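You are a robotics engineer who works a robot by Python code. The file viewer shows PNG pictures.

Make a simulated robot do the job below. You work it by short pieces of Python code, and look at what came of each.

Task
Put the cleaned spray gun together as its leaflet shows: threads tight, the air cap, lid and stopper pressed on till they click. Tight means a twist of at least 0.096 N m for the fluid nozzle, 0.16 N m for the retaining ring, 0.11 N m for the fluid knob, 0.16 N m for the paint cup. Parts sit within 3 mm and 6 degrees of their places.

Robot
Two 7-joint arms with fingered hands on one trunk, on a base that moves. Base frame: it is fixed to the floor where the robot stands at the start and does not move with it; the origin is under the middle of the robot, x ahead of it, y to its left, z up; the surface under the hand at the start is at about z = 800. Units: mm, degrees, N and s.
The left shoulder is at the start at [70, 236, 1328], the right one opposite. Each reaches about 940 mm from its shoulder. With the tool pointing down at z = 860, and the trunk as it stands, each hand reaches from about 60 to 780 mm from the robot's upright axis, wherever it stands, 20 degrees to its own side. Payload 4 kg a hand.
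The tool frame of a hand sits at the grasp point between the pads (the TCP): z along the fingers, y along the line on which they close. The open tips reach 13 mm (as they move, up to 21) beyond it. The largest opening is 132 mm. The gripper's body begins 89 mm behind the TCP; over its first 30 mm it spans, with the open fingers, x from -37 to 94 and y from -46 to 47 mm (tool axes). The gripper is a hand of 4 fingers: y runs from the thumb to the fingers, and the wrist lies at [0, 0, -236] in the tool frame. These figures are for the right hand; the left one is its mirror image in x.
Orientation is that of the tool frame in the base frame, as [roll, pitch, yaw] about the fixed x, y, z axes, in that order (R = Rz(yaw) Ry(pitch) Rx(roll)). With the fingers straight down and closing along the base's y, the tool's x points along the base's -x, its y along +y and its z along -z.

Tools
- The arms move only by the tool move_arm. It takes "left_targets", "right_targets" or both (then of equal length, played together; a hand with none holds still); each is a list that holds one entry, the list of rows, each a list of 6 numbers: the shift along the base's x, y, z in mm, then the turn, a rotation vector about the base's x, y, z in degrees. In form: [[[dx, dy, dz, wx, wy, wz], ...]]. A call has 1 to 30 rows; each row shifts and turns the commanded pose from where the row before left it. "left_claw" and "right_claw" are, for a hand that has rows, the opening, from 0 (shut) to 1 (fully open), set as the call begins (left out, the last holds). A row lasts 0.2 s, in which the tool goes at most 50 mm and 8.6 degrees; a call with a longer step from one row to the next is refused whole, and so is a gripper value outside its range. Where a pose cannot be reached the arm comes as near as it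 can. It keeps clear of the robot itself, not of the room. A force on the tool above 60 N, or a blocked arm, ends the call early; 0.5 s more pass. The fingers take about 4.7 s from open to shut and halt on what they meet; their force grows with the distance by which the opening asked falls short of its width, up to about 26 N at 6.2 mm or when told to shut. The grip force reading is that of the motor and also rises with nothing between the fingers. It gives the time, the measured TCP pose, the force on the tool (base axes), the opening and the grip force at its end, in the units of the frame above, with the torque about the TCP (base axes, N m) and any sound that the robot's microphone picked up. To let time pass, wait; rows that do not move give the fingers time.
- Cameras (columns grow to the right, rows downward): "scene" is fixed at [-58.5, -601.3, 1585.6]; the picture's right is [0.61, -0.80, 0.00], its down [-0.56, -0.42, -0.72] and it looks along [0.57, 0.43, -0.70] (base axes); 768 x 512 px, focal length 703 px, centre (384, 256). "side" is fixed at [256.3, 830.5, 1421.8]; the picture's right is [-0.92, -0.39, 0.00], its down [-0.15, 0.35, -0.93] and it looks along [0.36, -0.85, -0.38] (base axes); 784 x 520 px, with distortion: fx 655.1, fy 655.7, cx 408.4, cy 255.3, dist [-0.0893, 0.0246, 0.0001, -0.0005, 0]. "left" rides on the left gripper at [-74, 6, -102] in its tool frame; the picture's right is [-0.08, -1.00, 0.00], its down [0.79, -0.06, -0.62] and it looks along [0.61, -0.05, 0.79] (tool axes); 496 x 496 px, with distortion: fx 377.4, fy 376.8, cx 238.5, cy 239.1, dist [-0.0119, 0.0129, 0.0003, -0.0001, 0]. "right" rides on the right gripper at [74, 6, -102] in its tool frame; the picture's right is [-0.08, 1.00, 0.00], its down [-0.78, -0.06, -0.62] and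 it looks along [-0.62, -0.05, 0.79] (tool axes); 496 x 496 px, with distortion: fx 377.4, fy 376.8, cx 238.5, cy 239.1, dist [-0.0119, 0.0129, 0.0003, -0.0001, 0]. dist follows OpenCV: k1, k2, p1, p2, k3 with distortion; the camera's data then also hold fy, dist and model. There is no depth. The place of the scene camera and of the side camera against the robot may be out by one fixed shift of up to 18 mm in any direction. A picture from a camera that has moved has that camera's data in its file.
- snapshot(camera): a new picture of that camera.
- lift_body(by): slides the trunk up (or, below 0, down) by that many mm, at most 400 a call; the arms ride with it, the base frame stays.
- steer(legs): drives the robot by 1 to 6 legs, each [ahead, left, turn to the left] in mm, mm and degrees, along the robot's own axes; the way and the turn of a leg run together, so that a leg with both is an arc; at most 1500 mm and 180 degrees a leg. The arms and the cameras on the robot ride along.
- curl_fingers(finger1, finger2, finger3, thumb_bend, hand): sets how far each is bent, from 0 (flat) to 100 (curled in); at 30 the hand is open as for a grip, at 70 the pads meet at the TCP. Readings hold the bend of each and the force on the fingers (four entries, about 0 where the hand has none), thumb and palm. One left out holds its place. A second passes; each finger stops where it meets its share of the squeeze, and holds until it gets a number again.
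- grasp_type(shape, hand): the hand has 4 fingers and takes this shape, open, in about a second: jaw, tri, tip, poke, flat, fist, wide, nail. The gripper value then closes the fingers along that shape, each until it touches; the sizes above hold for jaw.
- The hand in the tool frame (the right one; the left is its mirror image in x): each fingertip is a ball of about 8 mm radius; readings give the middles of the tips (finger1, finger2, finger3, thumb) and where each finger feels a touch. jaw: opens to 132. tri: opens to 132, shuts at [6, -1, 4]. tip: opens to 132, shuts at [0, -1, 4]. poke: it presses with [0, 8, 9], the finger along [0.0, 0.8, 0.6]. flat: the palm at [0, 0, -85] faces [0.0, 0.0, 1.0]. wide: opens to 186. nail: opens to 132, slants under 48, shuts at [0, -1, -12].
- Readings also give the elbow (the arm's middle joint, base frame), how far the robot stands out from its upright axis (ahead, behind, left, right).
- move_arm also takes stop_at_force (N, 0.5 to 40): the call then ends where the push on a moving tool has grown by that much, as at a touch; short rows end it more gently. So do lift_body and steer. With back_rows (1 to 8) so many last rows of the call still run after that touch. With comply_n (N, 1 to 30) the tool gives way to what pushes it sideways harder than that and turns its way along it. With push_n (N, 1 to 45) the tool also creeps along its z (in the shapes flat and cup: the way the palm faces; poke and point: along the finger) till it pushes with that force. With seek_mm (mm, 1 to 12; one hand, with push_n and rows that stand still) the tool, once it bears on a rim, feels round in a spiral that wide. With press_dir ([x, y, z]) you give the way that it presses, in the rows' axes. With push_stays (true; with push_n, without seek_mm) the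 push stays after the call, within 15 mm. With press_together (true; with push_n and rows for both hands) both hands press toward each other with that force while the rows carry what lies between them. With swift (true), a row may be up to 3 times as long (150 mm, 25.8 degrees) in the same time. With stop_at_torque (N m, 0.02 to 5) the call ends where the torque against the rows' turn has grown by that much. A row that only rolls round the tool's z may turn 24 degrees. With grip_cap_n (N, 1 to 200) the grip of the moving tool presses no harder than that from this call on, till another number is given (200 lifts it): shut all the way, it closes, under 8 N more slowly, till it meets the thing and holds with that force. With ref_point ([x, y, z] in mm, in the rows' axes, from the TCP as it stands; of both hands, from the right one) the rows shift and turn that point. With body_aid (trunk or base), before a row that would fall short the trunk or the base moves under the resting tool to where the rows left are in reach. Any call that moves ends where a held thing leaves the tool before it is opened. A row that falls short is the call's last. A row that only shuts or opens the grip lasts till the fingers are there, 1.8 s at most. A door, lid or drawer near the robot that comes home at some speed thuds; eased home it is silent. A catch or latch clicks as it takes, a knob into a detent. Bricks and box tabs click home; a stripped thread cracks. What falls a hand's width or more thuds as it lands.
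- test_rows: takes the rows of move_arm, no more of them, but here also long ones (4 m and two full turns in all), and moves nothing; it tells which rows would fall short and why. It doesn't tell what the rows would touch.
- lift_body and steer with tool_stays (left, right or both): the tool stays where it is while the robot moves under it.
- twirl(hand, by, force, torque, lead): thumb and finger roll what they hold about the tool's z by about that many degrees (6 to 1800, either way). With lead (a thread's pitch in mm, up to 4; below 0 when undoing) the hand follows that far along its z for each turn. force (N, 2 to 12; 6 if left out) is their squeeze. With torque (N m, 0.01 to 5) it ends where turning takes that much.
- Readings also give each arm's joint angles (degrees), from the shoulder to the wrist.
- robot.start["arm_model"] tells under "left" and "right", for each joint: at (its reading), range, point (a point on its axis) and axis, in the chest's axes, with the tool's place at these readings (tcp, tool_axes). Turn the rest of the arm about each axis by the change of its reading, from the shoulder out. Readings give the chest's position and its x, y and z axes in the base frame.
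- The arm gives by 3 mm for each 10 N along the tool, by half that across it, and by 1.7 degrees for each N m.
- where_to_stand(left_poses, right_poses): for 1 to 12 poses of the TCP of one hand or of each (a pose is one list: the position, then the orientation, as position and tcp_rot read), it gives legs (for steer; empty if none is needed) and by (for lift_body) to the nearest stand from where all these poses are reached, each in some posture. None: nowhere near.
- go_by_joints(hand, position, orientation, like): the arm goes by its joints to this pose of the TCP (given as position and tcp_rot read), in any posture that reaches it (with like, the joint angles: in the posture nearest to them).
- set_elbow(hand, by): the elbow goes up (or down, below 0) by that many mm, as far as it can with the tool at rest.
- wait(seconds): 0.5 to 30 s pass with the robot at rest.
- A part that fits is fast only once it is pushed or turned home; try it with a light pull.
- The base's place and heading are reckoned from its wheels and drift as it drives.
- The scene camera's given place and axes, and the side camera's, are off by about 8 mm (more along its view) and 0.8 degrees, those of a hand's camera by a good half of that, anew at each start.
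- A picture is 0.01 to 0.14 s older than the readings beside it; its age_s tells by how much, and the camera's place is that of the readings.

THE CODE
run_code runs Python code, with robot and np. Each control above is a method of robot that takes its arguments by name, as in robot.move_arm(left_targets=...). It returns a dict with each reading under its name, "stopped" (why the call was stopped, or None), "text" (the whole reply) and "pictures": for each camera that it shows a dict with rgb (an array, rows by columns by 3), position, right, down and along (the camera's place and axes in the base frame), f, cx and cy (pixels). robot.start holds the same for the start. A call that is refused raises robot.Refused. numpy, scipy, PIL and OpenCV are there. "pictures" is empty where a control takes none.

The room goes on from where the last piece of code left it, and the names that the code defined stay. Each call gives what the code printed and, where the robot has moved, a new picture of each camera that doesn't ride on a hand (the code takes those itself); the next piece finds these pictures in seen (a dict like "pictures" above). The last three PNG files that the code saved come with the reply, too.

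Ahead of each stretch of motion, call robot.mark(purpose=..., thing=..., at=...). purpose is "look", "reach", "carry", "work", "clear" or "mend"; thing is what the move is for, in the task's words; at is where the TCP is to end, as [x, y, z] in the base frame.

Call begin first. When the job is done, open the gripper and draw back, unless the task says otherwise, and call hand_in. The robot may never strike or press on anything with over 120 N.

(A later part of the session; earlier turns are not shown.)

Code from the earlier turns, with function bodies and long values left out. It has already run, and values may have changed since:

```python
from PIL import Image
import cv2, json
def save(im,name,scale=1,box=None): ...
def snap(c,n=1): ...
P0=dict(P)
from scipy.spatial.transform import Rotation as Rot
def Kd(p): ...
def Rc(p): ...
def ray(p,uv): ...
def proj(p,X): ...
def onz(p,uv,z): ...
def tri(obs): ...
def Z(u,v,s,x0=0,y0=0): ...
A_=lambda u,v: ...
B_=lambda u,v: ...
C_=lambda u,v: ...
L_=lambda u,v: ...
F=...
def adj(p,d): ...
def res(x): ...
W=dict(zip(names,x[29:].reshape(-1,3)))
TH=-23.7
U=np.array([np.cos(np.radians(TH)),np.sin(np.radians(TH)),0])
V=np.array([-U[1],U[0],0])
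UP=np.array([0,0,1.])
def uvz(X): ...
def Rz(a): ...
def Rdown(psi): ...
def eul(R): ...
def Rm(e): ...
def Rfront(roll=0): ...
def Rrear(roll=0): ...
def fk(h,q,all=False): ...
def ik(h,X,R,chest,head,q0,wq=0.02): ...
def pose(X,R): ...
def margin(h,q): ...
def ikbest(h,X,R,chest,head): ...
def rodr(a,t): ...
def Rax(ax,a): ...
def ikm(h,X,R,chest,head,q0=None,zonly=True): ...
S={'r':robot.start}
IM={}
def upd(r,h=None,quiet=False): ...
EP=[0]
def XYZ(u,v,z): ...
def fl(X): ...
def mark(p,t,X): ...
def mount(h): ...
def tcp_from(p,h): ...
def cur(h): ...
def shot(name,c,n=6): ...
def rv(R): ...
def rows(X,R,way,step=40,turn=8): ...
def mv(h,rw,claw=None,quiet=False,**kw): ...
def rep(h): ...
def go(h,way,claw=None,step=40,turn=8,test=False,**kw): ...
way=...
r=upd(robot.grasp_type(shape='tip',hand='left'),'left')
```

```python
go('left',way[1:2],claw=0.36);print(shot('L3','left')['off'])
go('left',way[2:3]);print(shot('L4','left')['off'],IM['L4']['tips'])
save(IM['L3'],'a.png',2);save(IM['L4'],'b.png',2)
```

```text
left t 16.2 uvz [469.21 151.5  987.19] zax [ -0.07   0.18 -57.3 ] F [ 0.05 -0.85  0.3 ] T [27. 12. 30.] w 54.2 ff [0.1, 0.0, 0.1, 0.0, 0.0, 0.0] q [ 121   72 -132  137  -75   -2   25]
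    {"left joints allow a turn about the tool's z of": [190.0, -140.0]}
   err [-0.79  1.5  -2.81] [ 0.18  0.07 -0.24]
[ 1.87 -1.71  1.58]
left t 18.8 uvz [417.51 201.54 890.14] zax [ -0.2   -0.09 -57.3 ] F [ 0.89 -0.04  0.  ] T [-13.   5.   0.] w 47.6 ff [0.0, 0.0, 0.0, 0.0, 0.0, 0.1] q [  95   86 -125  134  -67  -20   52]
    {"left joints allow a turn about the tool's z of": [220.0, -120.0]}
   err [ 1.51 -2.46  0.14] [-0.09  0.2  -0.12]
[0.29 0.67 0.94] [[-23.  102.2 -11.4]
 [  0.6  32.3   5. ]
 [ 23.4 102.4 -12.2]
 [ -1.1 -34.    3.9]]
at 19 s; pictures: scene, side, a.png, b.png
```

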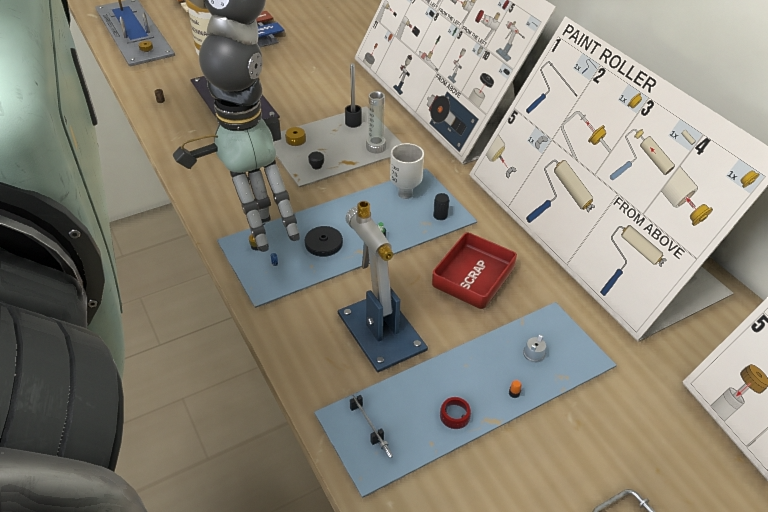

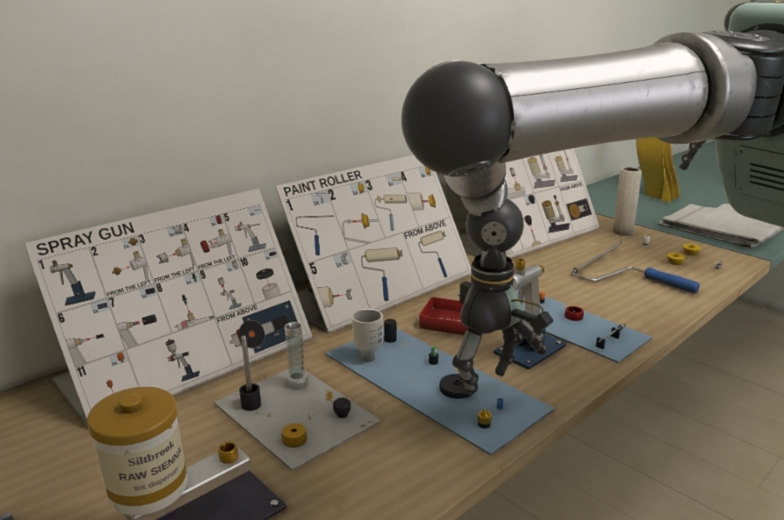

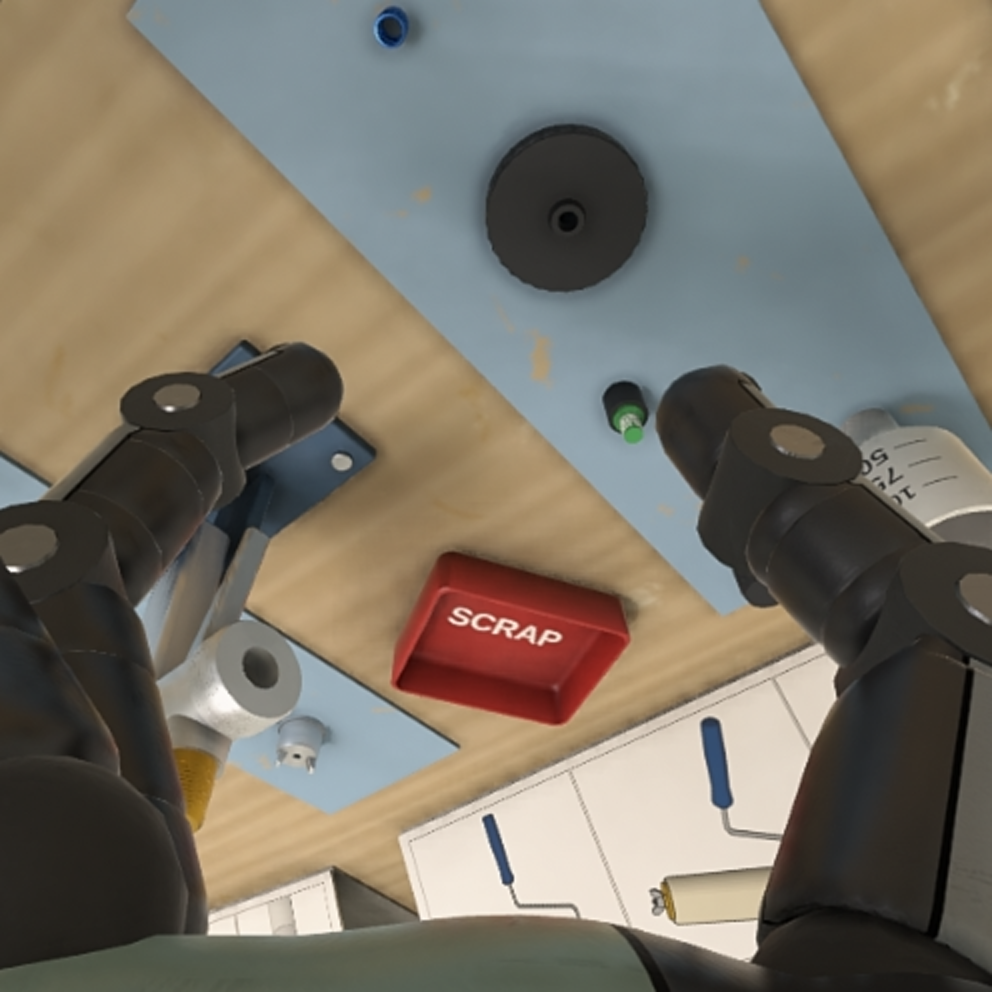

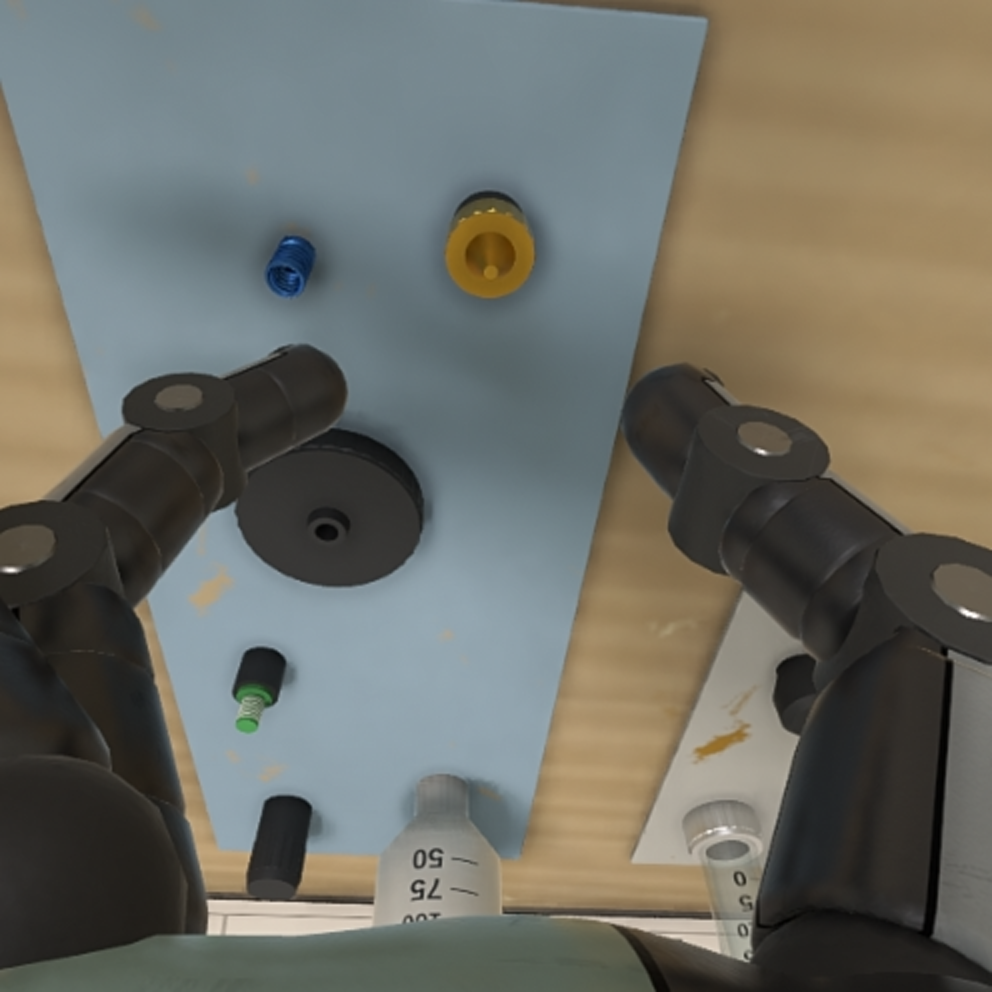

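```python
from scipy.sparse import lil_matrix
TM=np.array([U,V,UP])
for c in ('scene','side'): IM[c]=dict(P0[c],cam=c,ep=0)
PT={k:{} for k in IM}
for k,o in F.items():
    for c,uv in o.items(): PT[{'left':'L0','right':'R0'}.get(c,c)][k]=uv
def addp(im,s=2,**kw): PT.setdefault(im,{}).update({k:Z(*v,s) for k,v in kw.items()})
addp('R1',mat2b=(830,198),mat2a=(668,401),mat1b=(499,612),mat1a=(407,728),bolt3=(372,321),bolt2=(473,367),bolt4=(309,455),rear=(363,600),ring=(510,122),lid=(267,626),strainer=(146,574),aircap=(133,10),inlet=(293,761),noztip=(370,714))
addp('L1',mat2a=(323,365),mat2b=(507,352),bolt4=(43,123),bolt3=(211,109),bolt2=(239,214),ring=(425,126))
addp('R2',mat2b=(596,613),mat2a=(594,719),mat1b=(591,836),mat1a=(590,906),bolt3=(393,754),bolt2=(463,751),mat1c=(206,851))
addp('L2',bolt1=(379,173),bolt4=(502,182),bolt3=(485,360),mat2a=(188,377),mat2b=(217,544),mat2c=(781,572),mat2d=(847,418),front=(429,234),inlet=(421,365),aircap=(689,510),ring=(445,527),stopper=(578,549))
addp('L3',mat1b=(127,15),spring=(391,28),lid=(567,220),strainer=(632,434),bolt4=(342,462),mat1c=(724,615),mat2d=(459,746),mat2c=(329,814),front=(260,667),aircap=(297,758))
addp('L4',mat1a=(708,18),mat1c=(217,850),mat1d=(521,859),noztip=(490,272),spring=(287,277),lid=(327,530),strainer=(247,725))
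PT['scene']['rear']=A_(715,505); PT.pop('L0b')
def ex(a): 
    n=np.linalg.norm(a); return np.eye(3) if n<1e-12 else rodr(np.array(a)/n,np.radians(n))
def nomcam(p): return TM@np.array(p['position']),TM@Rc(p).T   # position, camera-to-world, bench frame
def pj(p,C,X):
    K,d=Kd(p); c=(np.atleast_2d(X)-C[0])@C[1]
    z=np.maximum(c[:,2],1);x=c[:,0]/z; y=c[:,1]/z; r2=x*x+y*y; k=1+d[0]*r2+d[1]*r2*r2
    return np.stack([K[0,0]*(x*k+2*d[2]*x*y+d[3]*(r2+2*x*x))+K[0,2],K[1,1]*(y*k+d[2]*(r2+2*y*y)+2*d[3]*x*y)+K[1,2]],1)
PAR={k:uvz(v) for k,v in W.items()};PAR['rear']=np.array([507,-49,956.])
for h in('left','right'): PAR['he_'+h]=np.zeros(6)
for e in range(5): PAR['ep%d'%e]=np.zeros(3)
def cam(k,P=None):
    P=P or PAR;p=IM[k]
    if 'nom' not in p: p['nom']=nomcam(p)
    d=P['c_'+k];return p['nom'][0]+d[:3],ex(d[3:])@p['nom'][1]
PIV=np.array([507,0,0.])
def prior_cam(k,P=None):
    P=P or PAR;p=IM[k];h=p['cam'];X=TM@p['X'];R=TM@p['R']
    if np.linalg.norm(p['off'])<10: X=X+R@p['off']/2
    t,M=mount(h);he=P['he_'+h];e=P['ep%d'%p['ep']];Re=ex([0,0,e[2]])
    return Re@(X+R@(t+he[:3])-PIV)+PIV+[e[0],e[1],0],Re@R@ex(he[3:])@M
def solve(terms,free,loss='soft_l1',verbose=True):
    sl={};n=0
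    for k in free: PAR[k]=np.atleast_1d(np.array(PAR[k],float));sl[k]=slice(n,n+len(PAR[k]));n+=len(PAR[k])
    terms=[t for t in terms if any(d in sl for d in t[1])]
    for it in range(25):
        Js=[];rs=[]
        for f,deps,rob in terms:
            r=np.ravel(f());J=np.zeros((len(r),n))
            for k in set(deps):
                if k in sl:
                    for i in range(len(PAR[k])):
                        PAR[k][i]+=1e-4;J[:,sl[k].start+i]=(np.ravel(f())-r)/1e-4;PAR[k][i]-=1e-4
            w=1/np.sqrt(1+(r/rob)**2) if rob else np.ones(len(r))
            Js.append(J*w[:,None]);rs.append(r*w)
        J=np.vstack(Js);r=np.concatenate(rs);H=J.T@J+1e-4*np.eye(n);dx=-np.linalg.solve(H,J.T@r)
        for k in free: PAR[k]+=dx[sl[k]]
        if abs(dx).max()<0.01: break
    sd=np.sqrt(np.diag(np.linalg.inv(H)))
    if verbose: print('it',it,'rms',np.sqrt(np.mean(r**2)).round(2),len(r))
    return {k:sd[sl[k]] for k in free}
def t_prior(k):
    p=IM[k];PAR.setdefault('c_'+k,np.zeros(6))
    if p['cam'] in('scene','side'): return (lambda:PAR['c_'+k]/[12,12,12,.6,.6,.6],['c_'+k],0)
    def f():
        a=cam(k);b=prior_cam(k);return np.r_[(a[0]-b[0])/0.7,rv(a[1]@b[1].T)/0.12]
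    return (f,['c_'+k,'he_'+p['cam'],'ep%d'%p['ep']],0)
def t_pt(k,n,sg=.5): return (lambda:(pj(IM[k],cam(k),PAR[n])[0]-PT[k][n])/sg,['c_'+k,n],2)
def t_val(n,v,sg): v=np.array(v,float);return (lambda:(PAR[n]-v)/sg,[n],0)
base_terms=[t_val('he_'+h,np.zeros(6),np.array([3,3,3,.35,.35,.35])) for h in('left','right')]+[t_val('ep%d'%e,np.zeros(3),np.array([6,6,.7])) for e in (0,2,3,4)]
terms=base_terms+[t_prior(k) for k in PT]+[t_pt(k,n) for k in PT for n in PT[k]]
mats=[k for k in W if k.startswith('mat')]
terms.append((lambda:(np.array([PAR[k][2] for k in mats])-np.mean([PAR[k][2] for k in mats]))/.05,mats,0))
sd=solve(terms,list(W)+['rear','he_left','he_right','ep0']+['c_'+k for k in PT])
for k in sd: print(k,PAR[k],sd[k])
for k in PT: print(k,t_prior(k)[0]())
```

```text
it 10 rms 0.51 309
mat1a [365.59 248.73 797.9 ] [0.81 0.85 2.23]
mat1b [366.16  89.33 797.9 ] [0.66 0.67 2.23]
mat1c [755.93  90.82 797.9 ] [1.05 1.01 2.23]
mat1d [755.54 250.87 797.9 ] [1.38 1.18 2.23]
mat2a [ 366.46 -111.57  797.9 ] [0.67 0.68 2.23]
mat2b [ 366.92 -240.74  797.9 ] [0.77 0.76 2.23]
mat2c [ 757.64 -239.57  797.9 ] [1.07 1.04 2.23]
mat2d [ 756.34 -110.25  797.9 ] [0.97 0.95 2.23]
bolt1 [476.83  12.75 805.38] [0.65 0.68 2.31]
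bolt2 [476.74 -83.49 805.34] [0.64 0.68 2.26]
bolt3 [535.6  -83.31 805.26] [0.64 0.67 2.26]
bolt4 [535.23  12.88 806.04] [0.63 0.67 2.25]
inlet [505.94  17.05 992.43] [0.61 0.64 2.12]
front [505.89  40.8  956.68] [0.63 0.68 2.2 ]
noztip [415.9  204.06 827.77] [0.76 0.73 2.25]
spring [424.79 155.67 818.74] [0.69 0.66 2.27]
lid [510.65 160.87 814.01] [0.77 0.7  2.25]
cup [685.33 205.47 886.81] [1.22 1.23 2.33]
knob [708.92 130.96 838.42] [1.21 1.2  2.38]
strainer [595.96 129.94 828.81] [0.82 0.75 2.22]
ring [ 520.1  -201.78  813.81] [0.72 0.71 2.3 ]
stopper [ 606.93 -208.99  821.05] [0.94 0.95 2.36]
aircap [ 670.22 -170.87  820.05] [0.83 0.82 2.28]
rear [506.26 -48.16 957.4 ] [0.72 1.26 2.38]
he_left [ 4.2   1.01 -1.07  0.33 -0.04 -0.13] [0.7  0.75 2.11 0.09 0.09 0.12]
he_right [-1.05  0.88 -0.01  0.03 -0.21 -0.19] [1.12 1.13 2.12 0.12 0.11 0.13]
ep0 [ 0.23  1.35 -0.09] [0.93 0.92 0.12]
c_L0 [-3.56  0.6   1.6  -0.3  -0.11  0.05] [0.99 0.95 2.18 0.11 0.1  0.15]
c_R0 [ 0.46  2.47  0.19  0.06 -0.23  0.06] [1.37 1.35 2.21 0.14 0.15 0.18]
c_R1 [-1.63  1.64 -0.09  0.16  0.13  0.16] [1.16 1.05 2.12 0.1  0.12 0.13]
c_L1 [-4.13  1.5   0.84 -0.38  0.01  0.12] [0.87 0.91 2.19 0.12 0.12 0.14]
c_R2 [-0.77  1.08 -0.07  0.22 -0.1   0.19] [1.29 1.26 2.21 0.09 0.12 0.11]
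c_L2 [-0.74 -3.92  0.16  0.04 -0.3   0.07] [0.79 0.76 2.15 0.1  0.09 0.13]
c_L3 [ 3.4  -4.05  0.26  0.3  -0.2   0.14] [0.8  0.81 2.14 0.1  0.1  0.13]
c_L4 [ 4.63 -1.12  0.52  0.35  0.08  0.21] [0.77 0.83 2.16 0.13 0.1  0.14]
c_scene [  3.8   -5.73 -14.5   -0.99  -0.59  -0.13] [2.43 2.12 2.91 0.12 0.12 0.14]
c_side [-0.52 -5.36 -2.04  0.08  0.16 -0.25] [2.84 2.59 3.4  0.11 0.12 0.14]
L0 [ 0.2   0.05  0.75 -0.1   0.52  0.05]
R0 [-0.01  0.03  0.26  0.06 -0.16 -0.35]
R1 [-0.19 -0.05 -0.14 -0.31  0.42  0.55]
L1 [-0.19 -0.16 -0.36 -0.39  0.03 -0.09]
R2 [ 0.15  0.02 -0.12  0.08 -0.55 -0.01]
L2 [-0.25  0.24 -0.21 -0.05  0.25 -0.51]
L3 [-0.15 -0.41 -0.01  0.3   0.07  0.06]
L4 [ 0.42  0.34 -0.1   0.16  0.31  0.62]
scene [ 0.32 -0.48 -1.21 -1.65 -0.98 -0.22]
side [-0.04 -0.45 -0.17  0.13  0.27 -0.42]
at 19 s; pictures: none, as the robot has not moved
```

```python
from scipy.ndimage import map_coordinates,gaussian_filter
def val(a): return float(PAR[a][0]) if isinstance(a,str) else a
OBJ={}
def obj(n,pos,ax): 
    ax=np.array(ax,float);e1=np.cross(ax,[0,0,1.]) if abs(ax[2])<.9 else np.array([1.,0,0]);e1=e1-ax*(e1@ax);e1/=np.linalg.norm(e1)
    OBJ[n]=(ax,e1,np.cross(ax,e1));PAR[n]=np.array(pos,float);PAR[n+'_t']=np.zeros(2)
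def oax(n):
    ax,e1,e2=OBJ[n];t=np.tan(np.radians(PAR[n+'_t']));a=ax+e1*t[0]+e2*t[1];return a/np.linalg.norm(a)
def dim(**kw):
    for k,v in kw.items(): PAR[k]=np.array([float(v)])
def tcam(h): t,M=mount(h);he=PAR['he_'+h];return t+he[:3],ex(he[3:])@M
def basis(n,C):
    a=oax(n);d=C[0]-PAR[n];d=d-a*(d@a);L=np.linalg.norm(d);d/=L;return a,d,np.cross(a,d),L
def strs(*a): return [x for x in a if isinstance(x,str)]
def circ(n,r,h,a0=0,a1=360,N=None):
    t=np.radians(np.linspace(a0,a1,N or max(4,int(abs(a1-a0)/10))))
    def f(C):
        a,d,e,L=basis(n,C);return PAR[n]+a*val(h)+val(r)*(np.outer(np.cos(t),d)+np.outer(np.sin(t),e))
    return f,[n,n+'_t']+strs(r,h)
def sil(n,r,h0,h1,side,N=8):
    def f(C):
        a,d,e,L=basis(n,C);c=val(r)/L;return PAR[n]+np.outer(np.linspace(val(h0),val(h1),N),a)+val(r)*(c*d+side*np.sqrt(1-c*c)*e)
    return f,[n,n+'_t']+strs(r,h0,h1)
def sils(n,r,h0,h1,N=8): return [sil(n,r,h0,h1,1,N),sil(n,r,h0,h1,-1,N)]
def line(a,b,N=60):
    t=np.linspace(.02,.98,N)[:,None];return (lambda C:PAR[a]*(1-t)+PAR[b]*t),[a,b]
def ball(c,r,a0,a1):
    t=np.radians(np.linspace(a0,a1,14))
    def f(C):
        cc=PAR[c] if isinstance(c,str) else np.array(c,float);d=cc-C[0];L=np.linalg.norm(d);d/=L;e1=C[1][:,0]-d*(d@C[1][:,0]);e1/=np.linalg.norm(e1);e2=np.cross(d,e1);s=val(r)/L
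        return cc-d*val(r)*s+val(r)*np.sqrt(1-s*s)*(np.outer(np.cos(t),e1)+np.outer(np.sin(t),e2))
    return f,strs(c,r)
def getC(k,tool): return tcam(IM[k]['cam']) if tool else cam(k)
def measure(k,cv,w=2.5,tool=False,thr=4,check=None):
    p=IM[k]
    if 'sm' not in p: p['sm']=np.stack([gaussian_filter(p['rgb'][:,:,i].astype(np.float32),.6) for i in range(3)])
    C=getC(k,tool);X=cv[0](C);x=pj(p,C,X);tg=np.gradient(x,axis=0);tg/=np.linalg.norm(tg,axis=1)[:,None]+1e-9;nr=np.stack([-tg[:,1],tg[:,0]],1)
    s=np.arange(-w-.5,w+.51,.125);q=x[:,None]+s[None,:,None]*nr[:,None]
    samp=lambda q:np.stack([map_coordinates(p['sm'][i],[q[...,1],q[...,0]],order=3,mode='nearest') for i in range(3)],-1)
    I=samp(q);g=np.linalg.norm(I[:,8:]-I[:,:-8],axis=2)/1.73;j=g.argmax(1);gm=g.max(1);H,Wd=p['rgb'].shape[:2]
    ok=(j>0)&(j<g.shape[1]-1)&(gm>thr)&(x[:,0]>3)&(x[:,0]<Wd-4)&(x[:,1]>3)&(x[:,1]<H-4)&(((X-C[0])@C[1][:,2])>20)
    e=x+s[4:-4][j][:,None]*nr
    if check: ok&=check(samp(e+3*nr),samp(e-3*nr))
    return e,nr,ok
def t_edge(k,cv,w=2.5,tool=False,sg=.5,**kw):
    e,nr,ok=measure(k,cv,w,tool,**kw)
    return (lambda:((pj(IM[k],getC(k,tool),cv[0](getC(k,tool)))-e)*nr).sum(1)[ok]/sg,cv[1]+['he_'+IM[k]['cam'] if tool else 'c_'+k],1)
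def crop(k,box,s,cvs=(),tcvs=(),gam=1,edges=False):
    p=IM[k];box=[int(b) for b in box];a=np.pad(p['rgb'],((200,200),(200,200),(0,0)))[box[1]+200:box[3]+200,box[0]+200:box[2]+200]
    a=(255*(a/255.)**gam).astype(np.uint8);a=cv2.resize(a,None,fx=s,fy=s,interpolation=cv2.INTER_CUBIC)
    for L,tool,col in((cvs,False,(255,0,255)),(tcvs,True,(0,255,0))):
        for cv in L:
            C=getC(k,tool)
            for x in pj(p,C,cv[0](C)): cv2.circle(a,tuple(int(round(v)) for v in np.clip((x-box[:2]+.5)*s-.5,-9999,9999)),1,col,-1)
    return a
def around(k,X,r,s,tool=False,**kw):
    x=pj(IM[k],getC(k,tool),X)[0].round();return crop(k,[x[0]-r,x[1]-r,x[0]+r,x[1]+r],s,**kw)
def tile(L,name='a.png',nc=None):
    nc=nc or len(L);h=max(a.shape[0] for a in L);w=max(a.shape[1] for a in L);nr=-(-len(L)//nc);o=np.zeros((h*nr,w*nc,3),np.uint8)
    for i,a in enumerate(L): o[i//nc*h:i//nc*h+a.shape[0],i%nc*w:i%nc*w+a.shape[1]]=a
    Image.fromarray(o).save(name)
tp=IM['L4']['tips']
tile([around('L4',tp[1],50,5,True,tcvs=[ball([0,32.3,5],8,0,360)],gam=.6),around('L4',tp[3],50,5,True,tcvs=[ball([0,-33.6,4],9,0,360)],gam=.6),around('L4',PAR['noztip']-[0,0,12],35,7),around('L3',PAR['front'],35,7)],nc=2)
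tile([around('R1',PAR['noztip']-[0,0,12],18,12),around('side',PAR['noztip']-[0,0,12],18,12),around('scene',PAR['noztip']-[0,0,12],18,12)],'b.png')
```

```text
at 19 s; pictures: a.png, b.png
```

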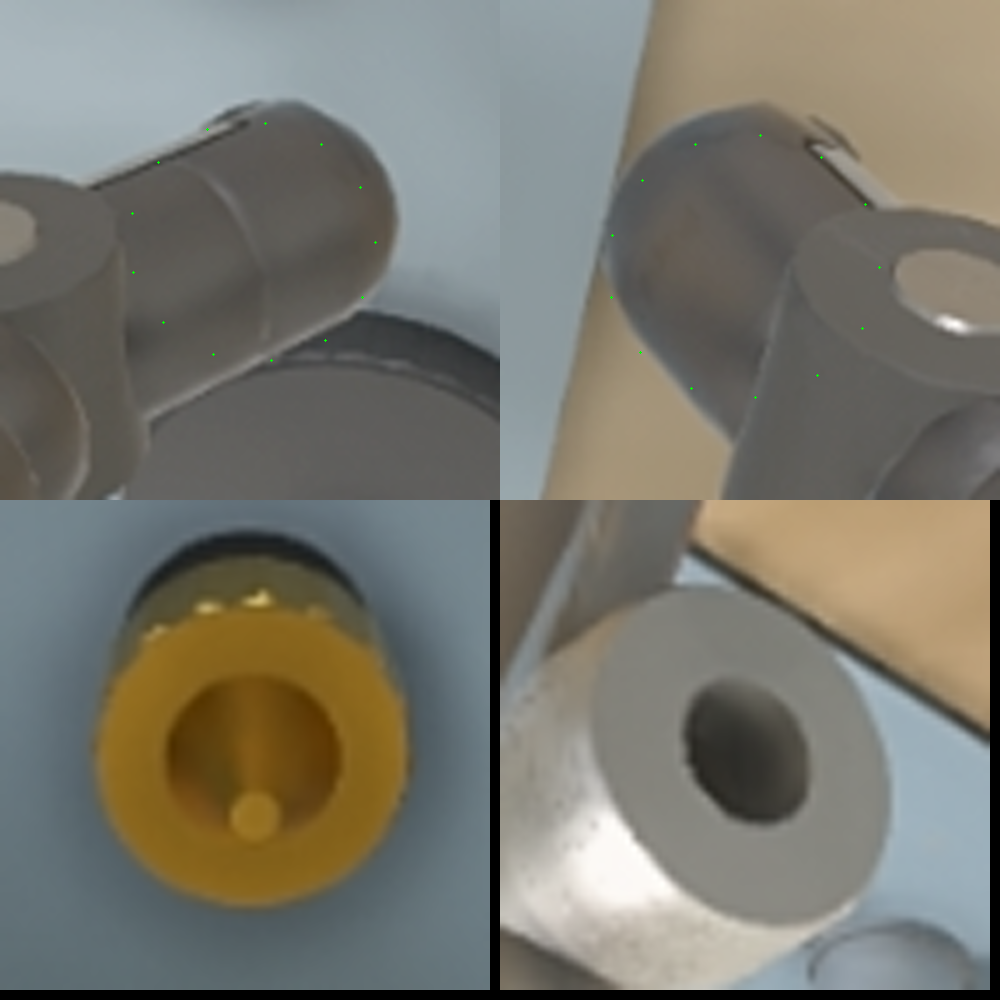

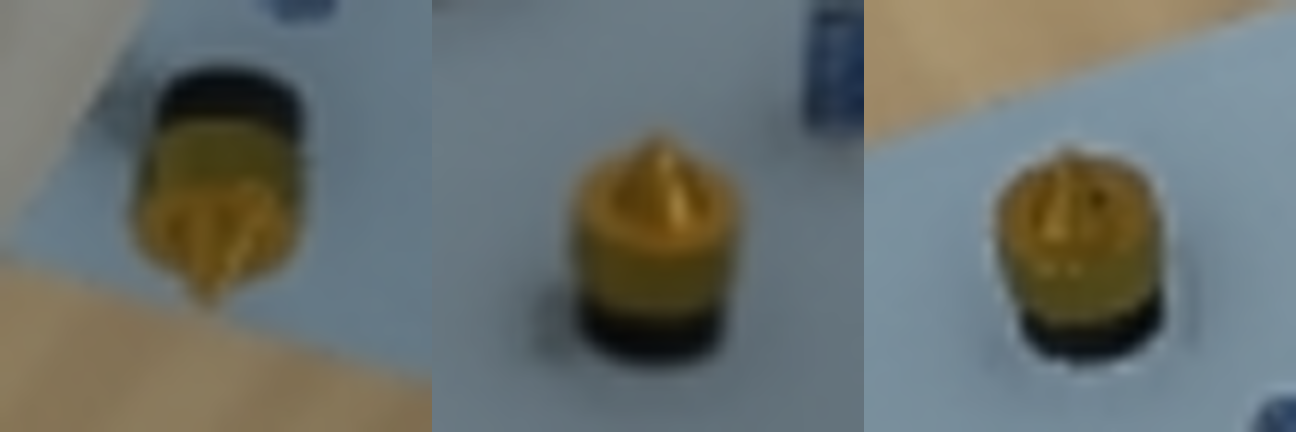

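```python
base_terms.append((lambda:(PAR['he_left'][2:3]+3.5)/1.0,['he_left'],0))
flat=(lambda:(np.array([PAR[k][2] for k in mats])-np.mean([PAR[k][2] for k in mats]))/.02,mats,0)
PTS=list(W)+['rear']
solve(base_terms+[flat]+[t_prior(k) for k in PT]+[t_pt(k,n) for k in PT for n in PT[k]],PTS+['he_left','he_right','ep0']+['c_'+k for k in PT])
obj('gun',PAR['front'],[0,-1,0]);dim(g_ro=15,g_ri=5.7,g_rb=13,g_rr=8,g_L=89)
obj('inl',PAR['inlet'],[0,0,1]);dim(i_ro=7.7,i_ri=4.7)
obj('noz',PAR['noztip']-[0,0,10],[0,0,1]);dim(n_r=10.5,n_rc=6,n_rt=1.6,n_ht=10,n_hb=-10)
obj('lido',PAR['lid'],[0,0,1]);dim(l_r=30,l_h=-4,l_rh=3.5,l_rb=6.5)
MATL=[line('mat%d%s'%(i,a),'mat%d%s'%(i,b),N) for i in(1,2) for a,b,N in(('a','b',25),('b','c',50),('c','d',25),('d','a',50))]
def matchk(a,b):
    bl=lambda c:(c[:,2]-c[:,0])/(c.sum(1)+1);A,B=bl(a),bl(b)
    return (np.maximum(A,B)>.035)&(np.minimum(A,B)<-.07)&(a.sum(1)>200)&(b.sum(1)>200)
NOZ=[circ('noz','n_r',0,80,280),circ('noz','n_rc',0,-130,130),circ('noz','n_rt','n_ht',60,300),circ('noz','n_r','n_hb',-50,50)]
CV={'L4':NOZ+[circ('lido','l_r','l_h',100,260),circ('lido','l_rh',0)],
 'L3':[circ('gun','g_ri',0),circ('gun','g_ro',0),circ('lido','l_r','l_h',100,260),circ('lido','l_rh',0)],
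 'L2':[circ('gun','g_ri',0),circ('gun','g_ro',0,90,270),circ('inl','i_ri',0),circ('inl','i_ro',0,90,270)]+sils('gun','g_rb',14,72,14)+sils('gun','g_ro',1,9,4),
 'L0':[circ('gun','g_ri',0),circ('gun','g_ro',0,90,270),circ('inl','i_ri',0),circ('inl','i_ro',0,90,270),circ('noz','n_r',0,90,270),circ('noz','n_rc',0)],
 'R1':[circ('inl','i_ri',0)],
 'side':[circ('gun','g_ri',0,N=12)]}
def fullba(w=2.5,extra=(),show=True,ims=None):
    ims=ims or list(PT)
    terms=base_terms+[flat]+[t_prior(k) for k in ims]+[t_pt(k,n,.7) for k in ims for n in PT[k]]+list(extra)
    for k in ims:
        terms+=[t_edge(k,cv,2,check=matchk,sg=1.0) for cv in MATL]+[t_edge(k,cv,w,sg=.7) for cv in CV.get(k,[])]
    deps=sorted({d for t in terms for d in t[1]}-{'ep1'})
    free=[d for d in deps if not d.endswith('_t') or d=='gun_t']
    terms.append(t_val('gun_t',[0,0],np.array([2,.5])))
    sd=solve(terms,free)
    if show:
        for k in sd:
            if not k.startswith(('c_','bolt')) and k not in PTS[1:]: print(k,PAR[k],sd[k])
        for k in ims: print(k,t_prior(k)[0]())
fullba(3,show=False);fullba(1.5)
tile([around(k,PAR[n],r,s,cvs=CV[k]) for k,n,r,s in(('L4','noz',35,7),('L3','gun',35,7),('L2','inl',80,3),('L0','inl',60,4))],nc=2)
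```

```text
it 2 rms 0.51 310
it 6 rms 0.27 2421
it 4 rms 0.26 2452
ep0 [ 0.19  1.47 -0.  ] [0.86 0.81 0.1 ]
ep2 [0. 0. 0.] [5.99 5.99 0.7 ]
ep3 [0. 0. 0.] [5.99 5.99 0.7 ]
ep4 [0. 0. 0.] [5.99 5.99 0.7 ]
g_rb [13.29] [0.13]
g_ri [6.11] [0.06]
g_ro [14.57] [0.09]
gun [506.26  40.88 958.27] [0.55 0.56 1.08]
gun_t [0.16 0.03] [0.24 0.34]
he_left [ 3.35  0.52 -3.11  0.32  0.06 -0.12] [0.61 0.62 0.9  0.07 0.07 0.11]
he_right [ 0.31 -0.05 -1.46 -0.15 -0.4  -0.19] [0.97 0.91 1.16 0.09 0.09 0.12]
i_ri [5.24] [0.05]
i_ro [7.5] [0.1]
inl [506.34  17.05 994.7 ] [0.55 0.55 1.03]
l_h [-4.61] [0.44]
l_r [29.41] [0.25]
l_rh [3.63] [0.06]
lido [510.72 161.33 817.03] [0.72 0.62 1.28]
mat1a [365.12 249.3  801.49] [0.75 0.74 1.16]
n_hb [-15.07] [0.71]
n_ht [9.59] [0.42]
n_r [10.54] [0.1]
n_rc [5.92] [0.06]
n_rt [1.59] [0.09]
noz [415.37 204.82 821.25] [0.68 0.65 1.24]
L0 [ 0.22  0.12 -0.06 -0.04  0.5   0.18]
R0 [-0.05 -0.07  0.14 -0.21 -0.03 -0.08]
R1 [-0.17 -0.03  0.23  0.02  0.59  0.23]
L1 [ 0.06 -0.22  0.25 -0.28  0.04 -0.07]
R2 [ 0.13 -0.02 -0.25  0.12 -0.14  0.04]
L2 [-0.48  0.01 -0.65  0.05  0.29 -0.38]
L3 [-0.16 -0.42  0.02  0.29  0.25 -0.05]
L4 [ 0.43  0.67  0.42  0.45 -0.03  0.44]
scene [ 0.43 -0.45 -1.07 -1.64 -0.94 -0.12]
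side [ 0.03 -0.38 -0.28 -0.15  0.23 -0.44]
at 19 s; pictures: a.png
```

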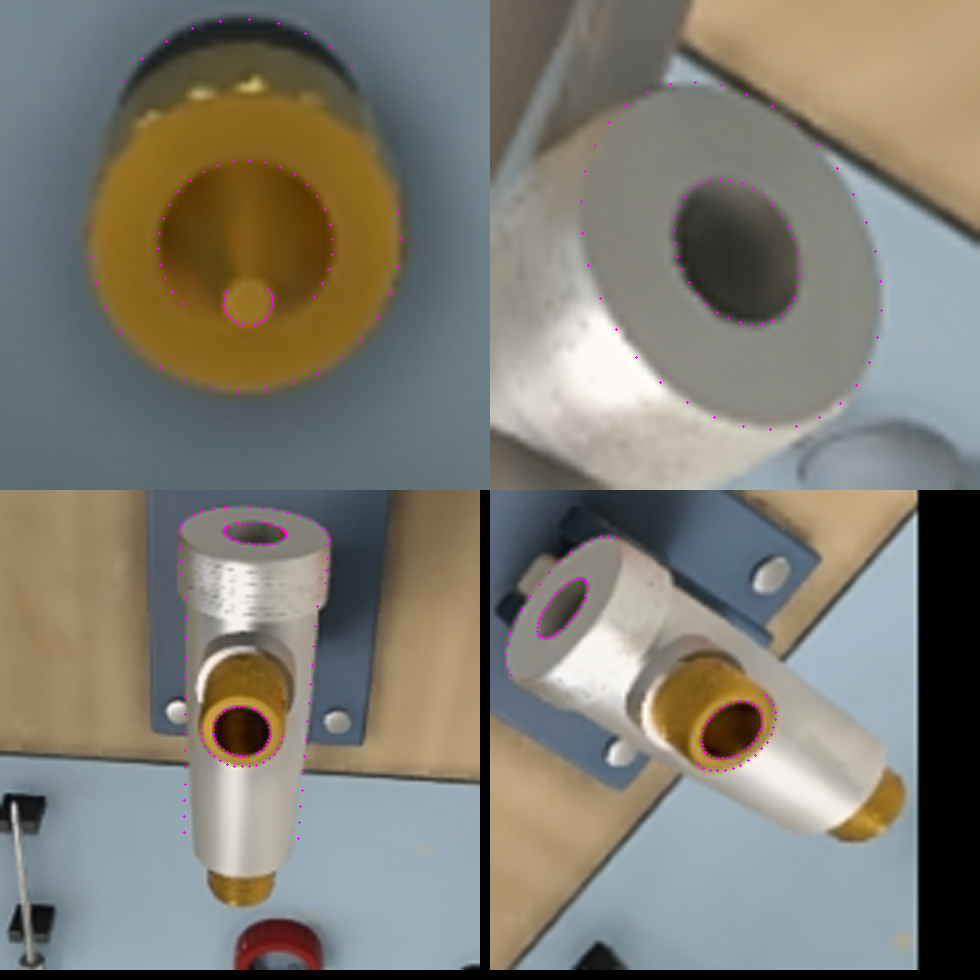

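```python
CV['L2']=CV['L2'][:4]+CV['L2'][6:];CV['L4'].pop(3);dim(n_hb=-10.3)
def tcp(k):
    C=cam(k);t,M=tcam(IM[k]['cam']);R=C[1]@M.T;return C[0]-R@t,R
def setprior(k):
    p=IM[k];p['nom']=nomcam(p);b=prior_cam(k);PAR['c_'+k]=np.r_[b[0]-p['nom'][0],rv(b[1]@p['nom'][1].T)]
def look(k,h,cvs=(),w=3,mat=True,n=6):
    shot(k,h,n);setprior(k);CV[k]=list(cvs);PT[k]={};reg(k,w,mat);return k
def reg(k,w=3,mat=True):
    for ww in (w,1.5):
        solve([t_prior(k)]+[t_edge(k,cv,ww,check=matchk,sg=1.) for cv in (MATL if mat else [])]+[t_edge(k,cv,ww,sg=.7) for cv in CV[k]],['c_'+k],verbose=False)
    X,R=tcp(k);EST[IM[k]['cam']]=(X,R);print(k,'tcp',X,'zax',R[:,2]*57.3,'res',t_prior(k)[0]())
EST={}
def rd(h):
    X,R=cur(h);X=(X+np.array(S['r'][h+'_position']))/2;R=ex(rv(Rm(S['r'][h+'_tcp_rot'])@R.T)/2)@R
    e=PAR['ep%d'%EP[0]];Re=ex([0,0,e[2]]);return Re@(TM@X-PIV)+PIV+[e[0],e[1],0],Re@TM@R
def B2W(): return TM.T@ex([0,0,-PAR['ep%d'%EP[0]][2]])
LOG=[]
def mv(h,rw,claw=None,quiet=False,**kw):
    rw=np.array(rw,float);M=B2W()
    for k in('ref_point','press_dir'):
        if k in kw: kw[k]=[float(a) for a in M@np.array(kw[k],float)]
    kw[h+'_targets']=[[[float(x) for x in np.r_[M@r[:3],M@r[3:]]] for r in rw]]
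    if claw is not None: kw[h+'_claw']=float(claw)
    r=robot.move_arm(**kw);S['r']=r
    X,R=EST.get(h) or rd(h)
    for a in rw: X=X+a[:3];R=ex(a[3:])@R
    Xr,Rr=rd(h)
    if r['stopped'] or any(k in kw for k in('push_n','comply_n','ref_point')) or np.linalg.norm(X-Xr)>4: X,R=Xr,Rr
    EST[h]=(X,R);LOG.append((h,r['t'],Xr,Rr,r['text']))
    if not quiet: rep(h)
    return r
def rep(h):
    r=S['r'];X,R=rd(h)
    print(h[0],'t',r['t'],'X',X,'(rd-est',(X-EST[h][0]).round(1),') zax',(R[:,2]*57.3).round(1),'F',uvz(r[h+'_contact_force']).round(1),'T',np.round(uvz(r[h+'_ft_torque'])*1000),'w',r[h+'_gripper_width'],'ff',r[h+'_finger forces'],'q',np.round(r[h+'_joint angles']).astype(int))
    e={k:v for k,v in r.items() if k not in robot.start}
    if r['stopped'] or e: print('  STOP' if r['stopped'] else '  ',r['stopped'] or '',e)
def go(h,way,claw=None,step=40,turn=8,test=False,hold=0,**kw):
    X,R=EST.get(h) or rd(h);rw=rows(X,R,way,step,turn)+[[0]*6]*hold
    if test:
        M=B2W();rr=np.array(rw if len(rw)<=30 else rows(X,R,[w[:2] for w in way],150,30))
        print(len(rw),robot.test_rows(**{h+'_targets':[[[float(x) for x in np.r_[M@r[:3],M@r[3:]]] for r in rr]]})['text']);return
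    for i in range(0,len(rw),30):
        r=mv(h,rw[i:i+30],claw,**kw)
        if r['stopped']: break
    return r
def mark(p,t,X): robot.mark(purpose=p,thing=t,at=fl(TM.T@np.array(X,float)))
eu,ev,ez=np.eye(3)
def Rfront(roll=0): return np.stack([-ez,eu,-ev],1)@Rz(roll)
def Rrear(roll=0): return np.stack([ez,eu,ev],1)@Rz(roll)
EST['left']=tcp('L4');print(EST['left'][0])
mark('reach','fluid nozzle',[415.4,204.8,821.5])
go('left',[([415.4,204.8,840],Rdown(180),25),([415.4,204.8,821.5],Rdown(180),8)],claw=0.26,hold=2)
look('L5','left',NOZ[:3]+CV['L4'][3:],w=5)
print(IM['L5']['tips'])
tile([crop('L5',[90,110,390,360],3,cvs=CV['L5'],tcvs=[ball(IM['L5']['tips'][1],8,0,360),ball(IM['L5']['tips'][3],9,0,360)],gam=.7)])
```

```text
[417.95 201.84 889.97]
l t 20.5 X [414.54 205.32 821.55] (rd-est [-0.9  0.5  0. ] ) zax [  0.1  -0.2 -57.3] F [-0.2  0.1  0.6] T [ -4.   9. -20.] w 34.3 ff [0.0, 0.1, 0.1, 0.0, 0.0, 0.0] q [  79   81 -122  126  -53  -25   45]
    {'left_mean force': [0.16, -0.38, 0.02], 'right_mean force': [-0.07, 0.01, 0.18], "left joints allow a turn about the tool's z of": [220.0, -120.0]}
L5 tcp [414.98 204.64 820.76] zax [  0.15  -0.17 -57.3 ] res [ 0.47 -1.   -1.24  0.27 -0.5  -0.25]
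[[-23.  102.2 -11.4]
 [ -0.2  25.4   5. ]
 [ 23.4 102.4 -12.2]
 [ -0.4 -26.8   3.6]]
at 21 s; pictures: scene, side, a.png
```

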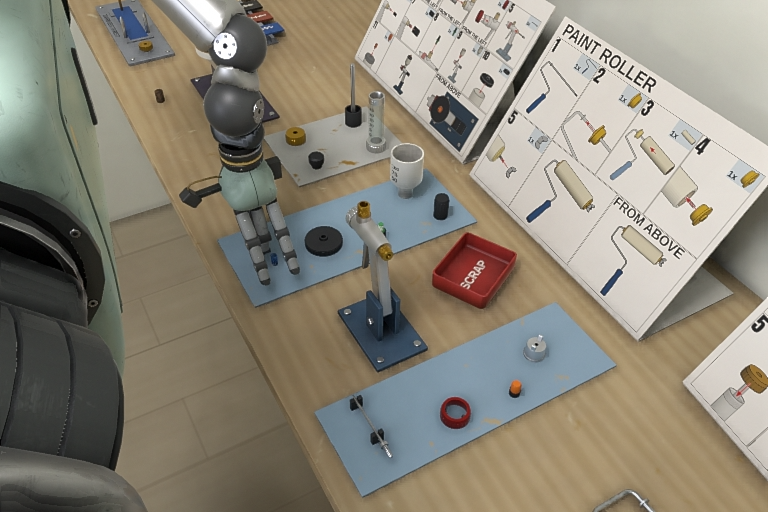

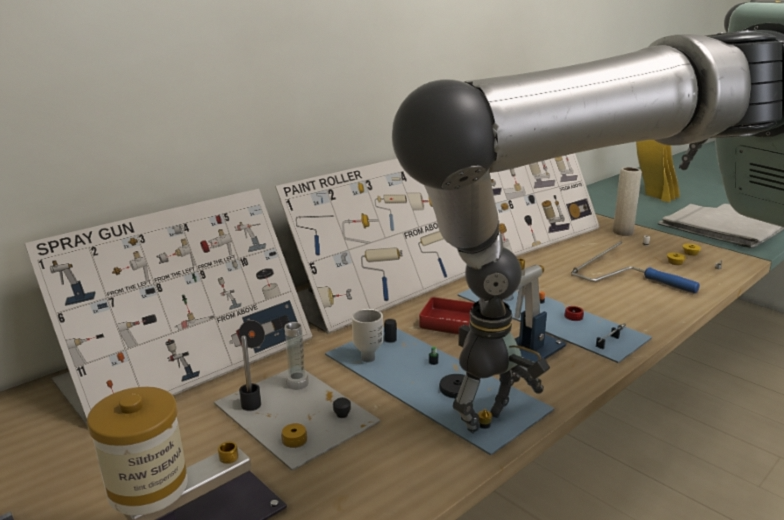

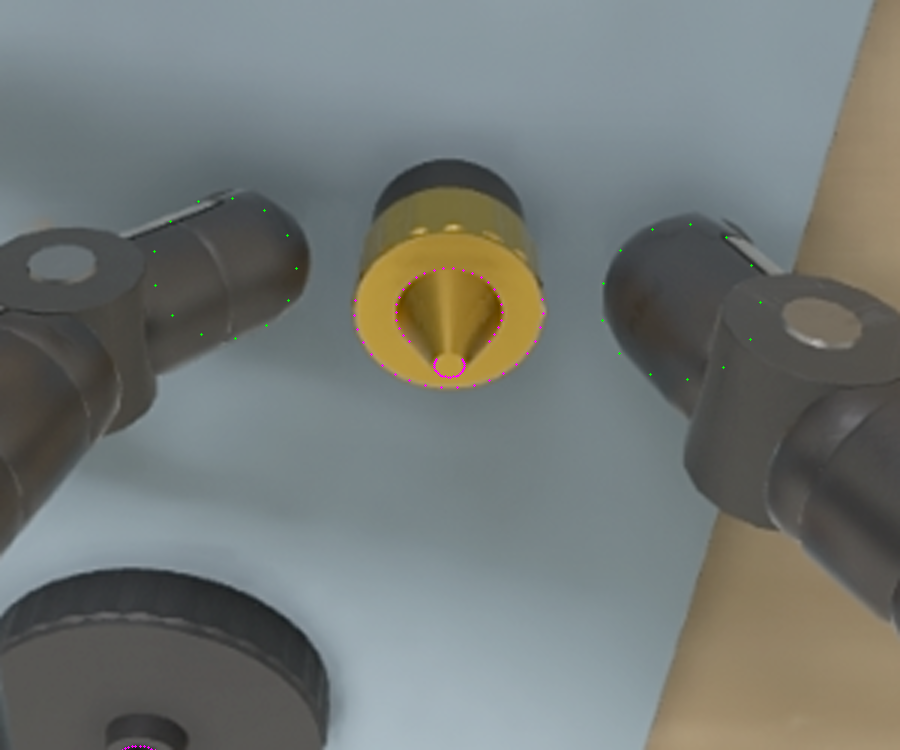

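```python
Z6=[0]*6
r=mv('left',[Z6],claw=0,grip_cap_n=18);print(r['text'])
look('L6','left',NOZ[:3]+CV['L4'][3:],w=5)
print(IM['L6']['tips'])
tile([crop('L6',[130,130,350,280],4,cvs=CV['L6'],tcvs=[ball(IM['L6']['tips'][1],8,0,360),ball(IM['L6']['tips'][3],9,0,360)],gam=.7)])
PT.pop('L6')
```

```text
l t 22.2 X [414.15 204.96 821.07] (rd-est [-0.8  0.3  0.3] ) zax [  0.1  -0.3 -57.3] F [-0.3 -2.3  0.2] T [-55. -24.   0.] w 16.8 ff [0.1, 16.7, 0.0, 0.0, 15.1, 0.1] q [  79   81 -123  126  -53  -25   45]
    {'left_mean force': [-0.28, -0.24, 0.11], 'left_touch': [None, [1.2, 10.1, 5.4], None, [1.1, -10.6, 2.6]], 'right_mean force': [0.01, -0.06, -0.09], "left joints allow a turn about the tool's z of": [220.0, -120.0]}
t: 22.2
left_position: [461.3, 20.3, 820.8]
left_tcp_rot: [179.7, -0.1, -23.9]
left_contact_force: [-1.2, -2.0, 0.2]
left_mean force: [-0.28, -0.24, 0.11]
left_ft_torque: [-0.06, 0.0, 0.0]
left_gripper_width: 16.8
left_finger_force: 17.9
left_shape: tip
left_bend: [9.0, 66.0, 12.0, 65.0]
left_finger forces: [0.1, 16.7, 0.0, 0.0, 15.1, 0.1]
left_fingertips: [[-23.0, 95.8, -6.4], [-0.9, 14.1, 4.4], [23.1, 91.0, -3.0], [-0.3, -17.0, 3.2]]
left_touch: [-, [1.2, 10.1, 5.4], -, [1.1, -10.6, 2.6]]
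left_joint angles: [79.0, 80.9, -122.6, 125.7, -52.9, -25.1, 44.9]
left_elbow: [450.0, 260.8, 1292.8]
right_position: [154.8, -703.5, 1060.0]
right_tcp_rot: [-179.9, 0.0, -114.1]
right_contact_force: [-0.3, -0.1, 0.2]
right_mean force: [0.01, -0.06, -0.09]
right_ft_torque: [0.04, -0.03, -0.04]
right_gripper_width: 132.1
right_finger_force: 0.1
right_shape: jaw
right_bend: [30.0, 30.0, 30.0, 30.0]
right_finger forces: [0.1, 0.1, 0.1, 0.0, 0.0, 0.0]
right_fingertips: [[23.3, 73.8, 5.0], [-0.2, 73.6, 4.8], [-22.8, 74.0, 4.8], [0.4, -75.1, 4.3]]
right_joint angles: [133.2, 73.1, -131.1, 121.8, -84.4, 10.0, -53.3]
right_elbow: [-130.4, -715.4, 1395.3]
left joints allow a turn about the tool's z of: [220.0, -120.0]
trunk travel left (down, up): [-806.0, 134.0]
robot x, y, heading: [20.1, -148.2, -32.3]
stands out: [497.0, 288.0, 649.0, 640.0]
chest position: [22.2, -147.7, 1326.3]
chest axes: [[0.8458, -0.5335, -0.0022], [0.5335, 0.8458, 0.0001], [0.0018, -0.0013, 1.0]]
L6 tcp [414.39 204.04 819.93] zax [  0.3   -0.31 -57.3 ] res [-0.28 -1.36 -2.05 -0.54 -2.05  0.98]
[[-23.   95.8  -6.4]
 [ -0.9  14.1   4.4]
 [ 23.1  91.   -3. ]
 [ -0.3 -17.    3.2]]
at 22 s; pictures: scene, side, a.png
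```

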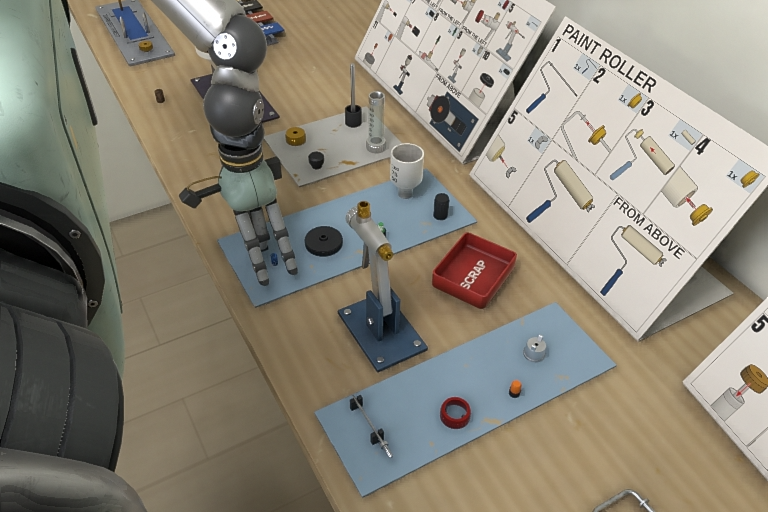

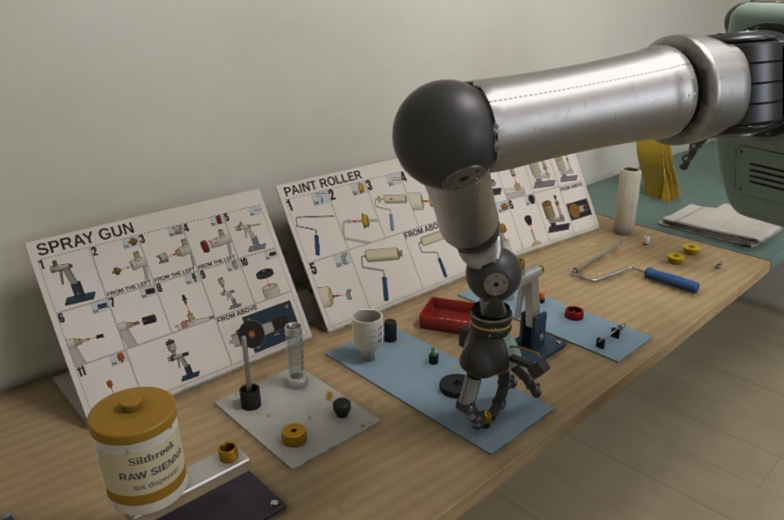

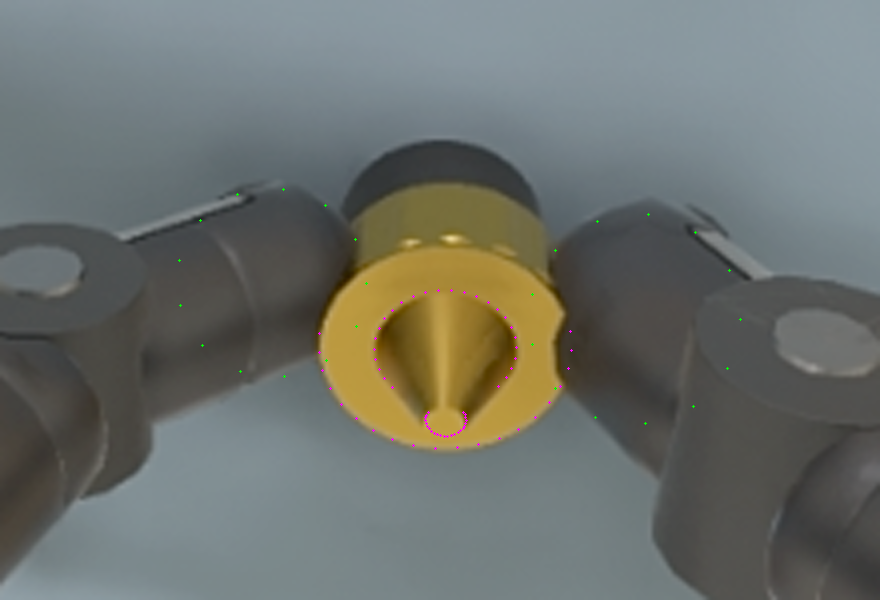

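```python
EST['left']=tcp('L5')
G=PAR['gun'].copy()
mark('carry','fluid nozzle',G+[0,19,0])
go('left',[([415.0,204.7,834],Rdown(180),6),([415,204.7,870],Rdown(180),18)])
look('L7','left',CV['L4'][3:])
way=[([490,130,955],Rfront(0)),(G+[0,45,0],Rfront(0))]
go('left',way,test=True)
obj('hnoz',[0.8,0,-1],[0,0,-1]);dim(n_rs=5.5,n_hs=-19)
HN=[circ('hnoz','n_r',0,115,245),circ('hnoz','n_rc',0,-120,120),circ('hnoz','n_rt','n_ht',0,360,16),circ('hnoz','n_r','n_hb',-50,50)]
tile([crop('L7',[130,130,350,280],4,tcvs=HN+[circ('hnoz','n_rs','n_hs',-80,80)],gam=.7)])
```

```text
l t 23.5 X [415.57 205.14 862.  ] (rd-est [0.8 0.8 0. ] ) zax [  0.4   0.2 -57.3] F [0.2 0.4 0. ] T [-42. -29.   0.] w 7.1 ff [0.1, 0.1, 0.0, 0.0, 0.1, 0.0] q [  83   85 -119  131  -62  -23   49]
  STOP stopped in row 5 (left hand): the held thing left the tool; the commanded pose is now the measured one {"left joints allow a turn about the tool's z of": [220.0, -120.0], 'stopped in row 5 (left hand)': 'the held thing left the tool; the commanded pose is now the measured one'}
L7 tcp [415.23 204.92 861.25] zax [  0.27   0.28 -57.3 ] res [-0.36 -0.53 -0.99 -0.05  0.72  0.77]
18 every row is in reach
left fingertips at the last pose, as now bent (base frame): [[597.0, -155.0, 983.0], [501.0, -132.0, 959.0], [598.0, -155.0, 937.0], [488.0, -125.0, 959.0]]
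at 24 s; pictures: scene, side, a.png
```

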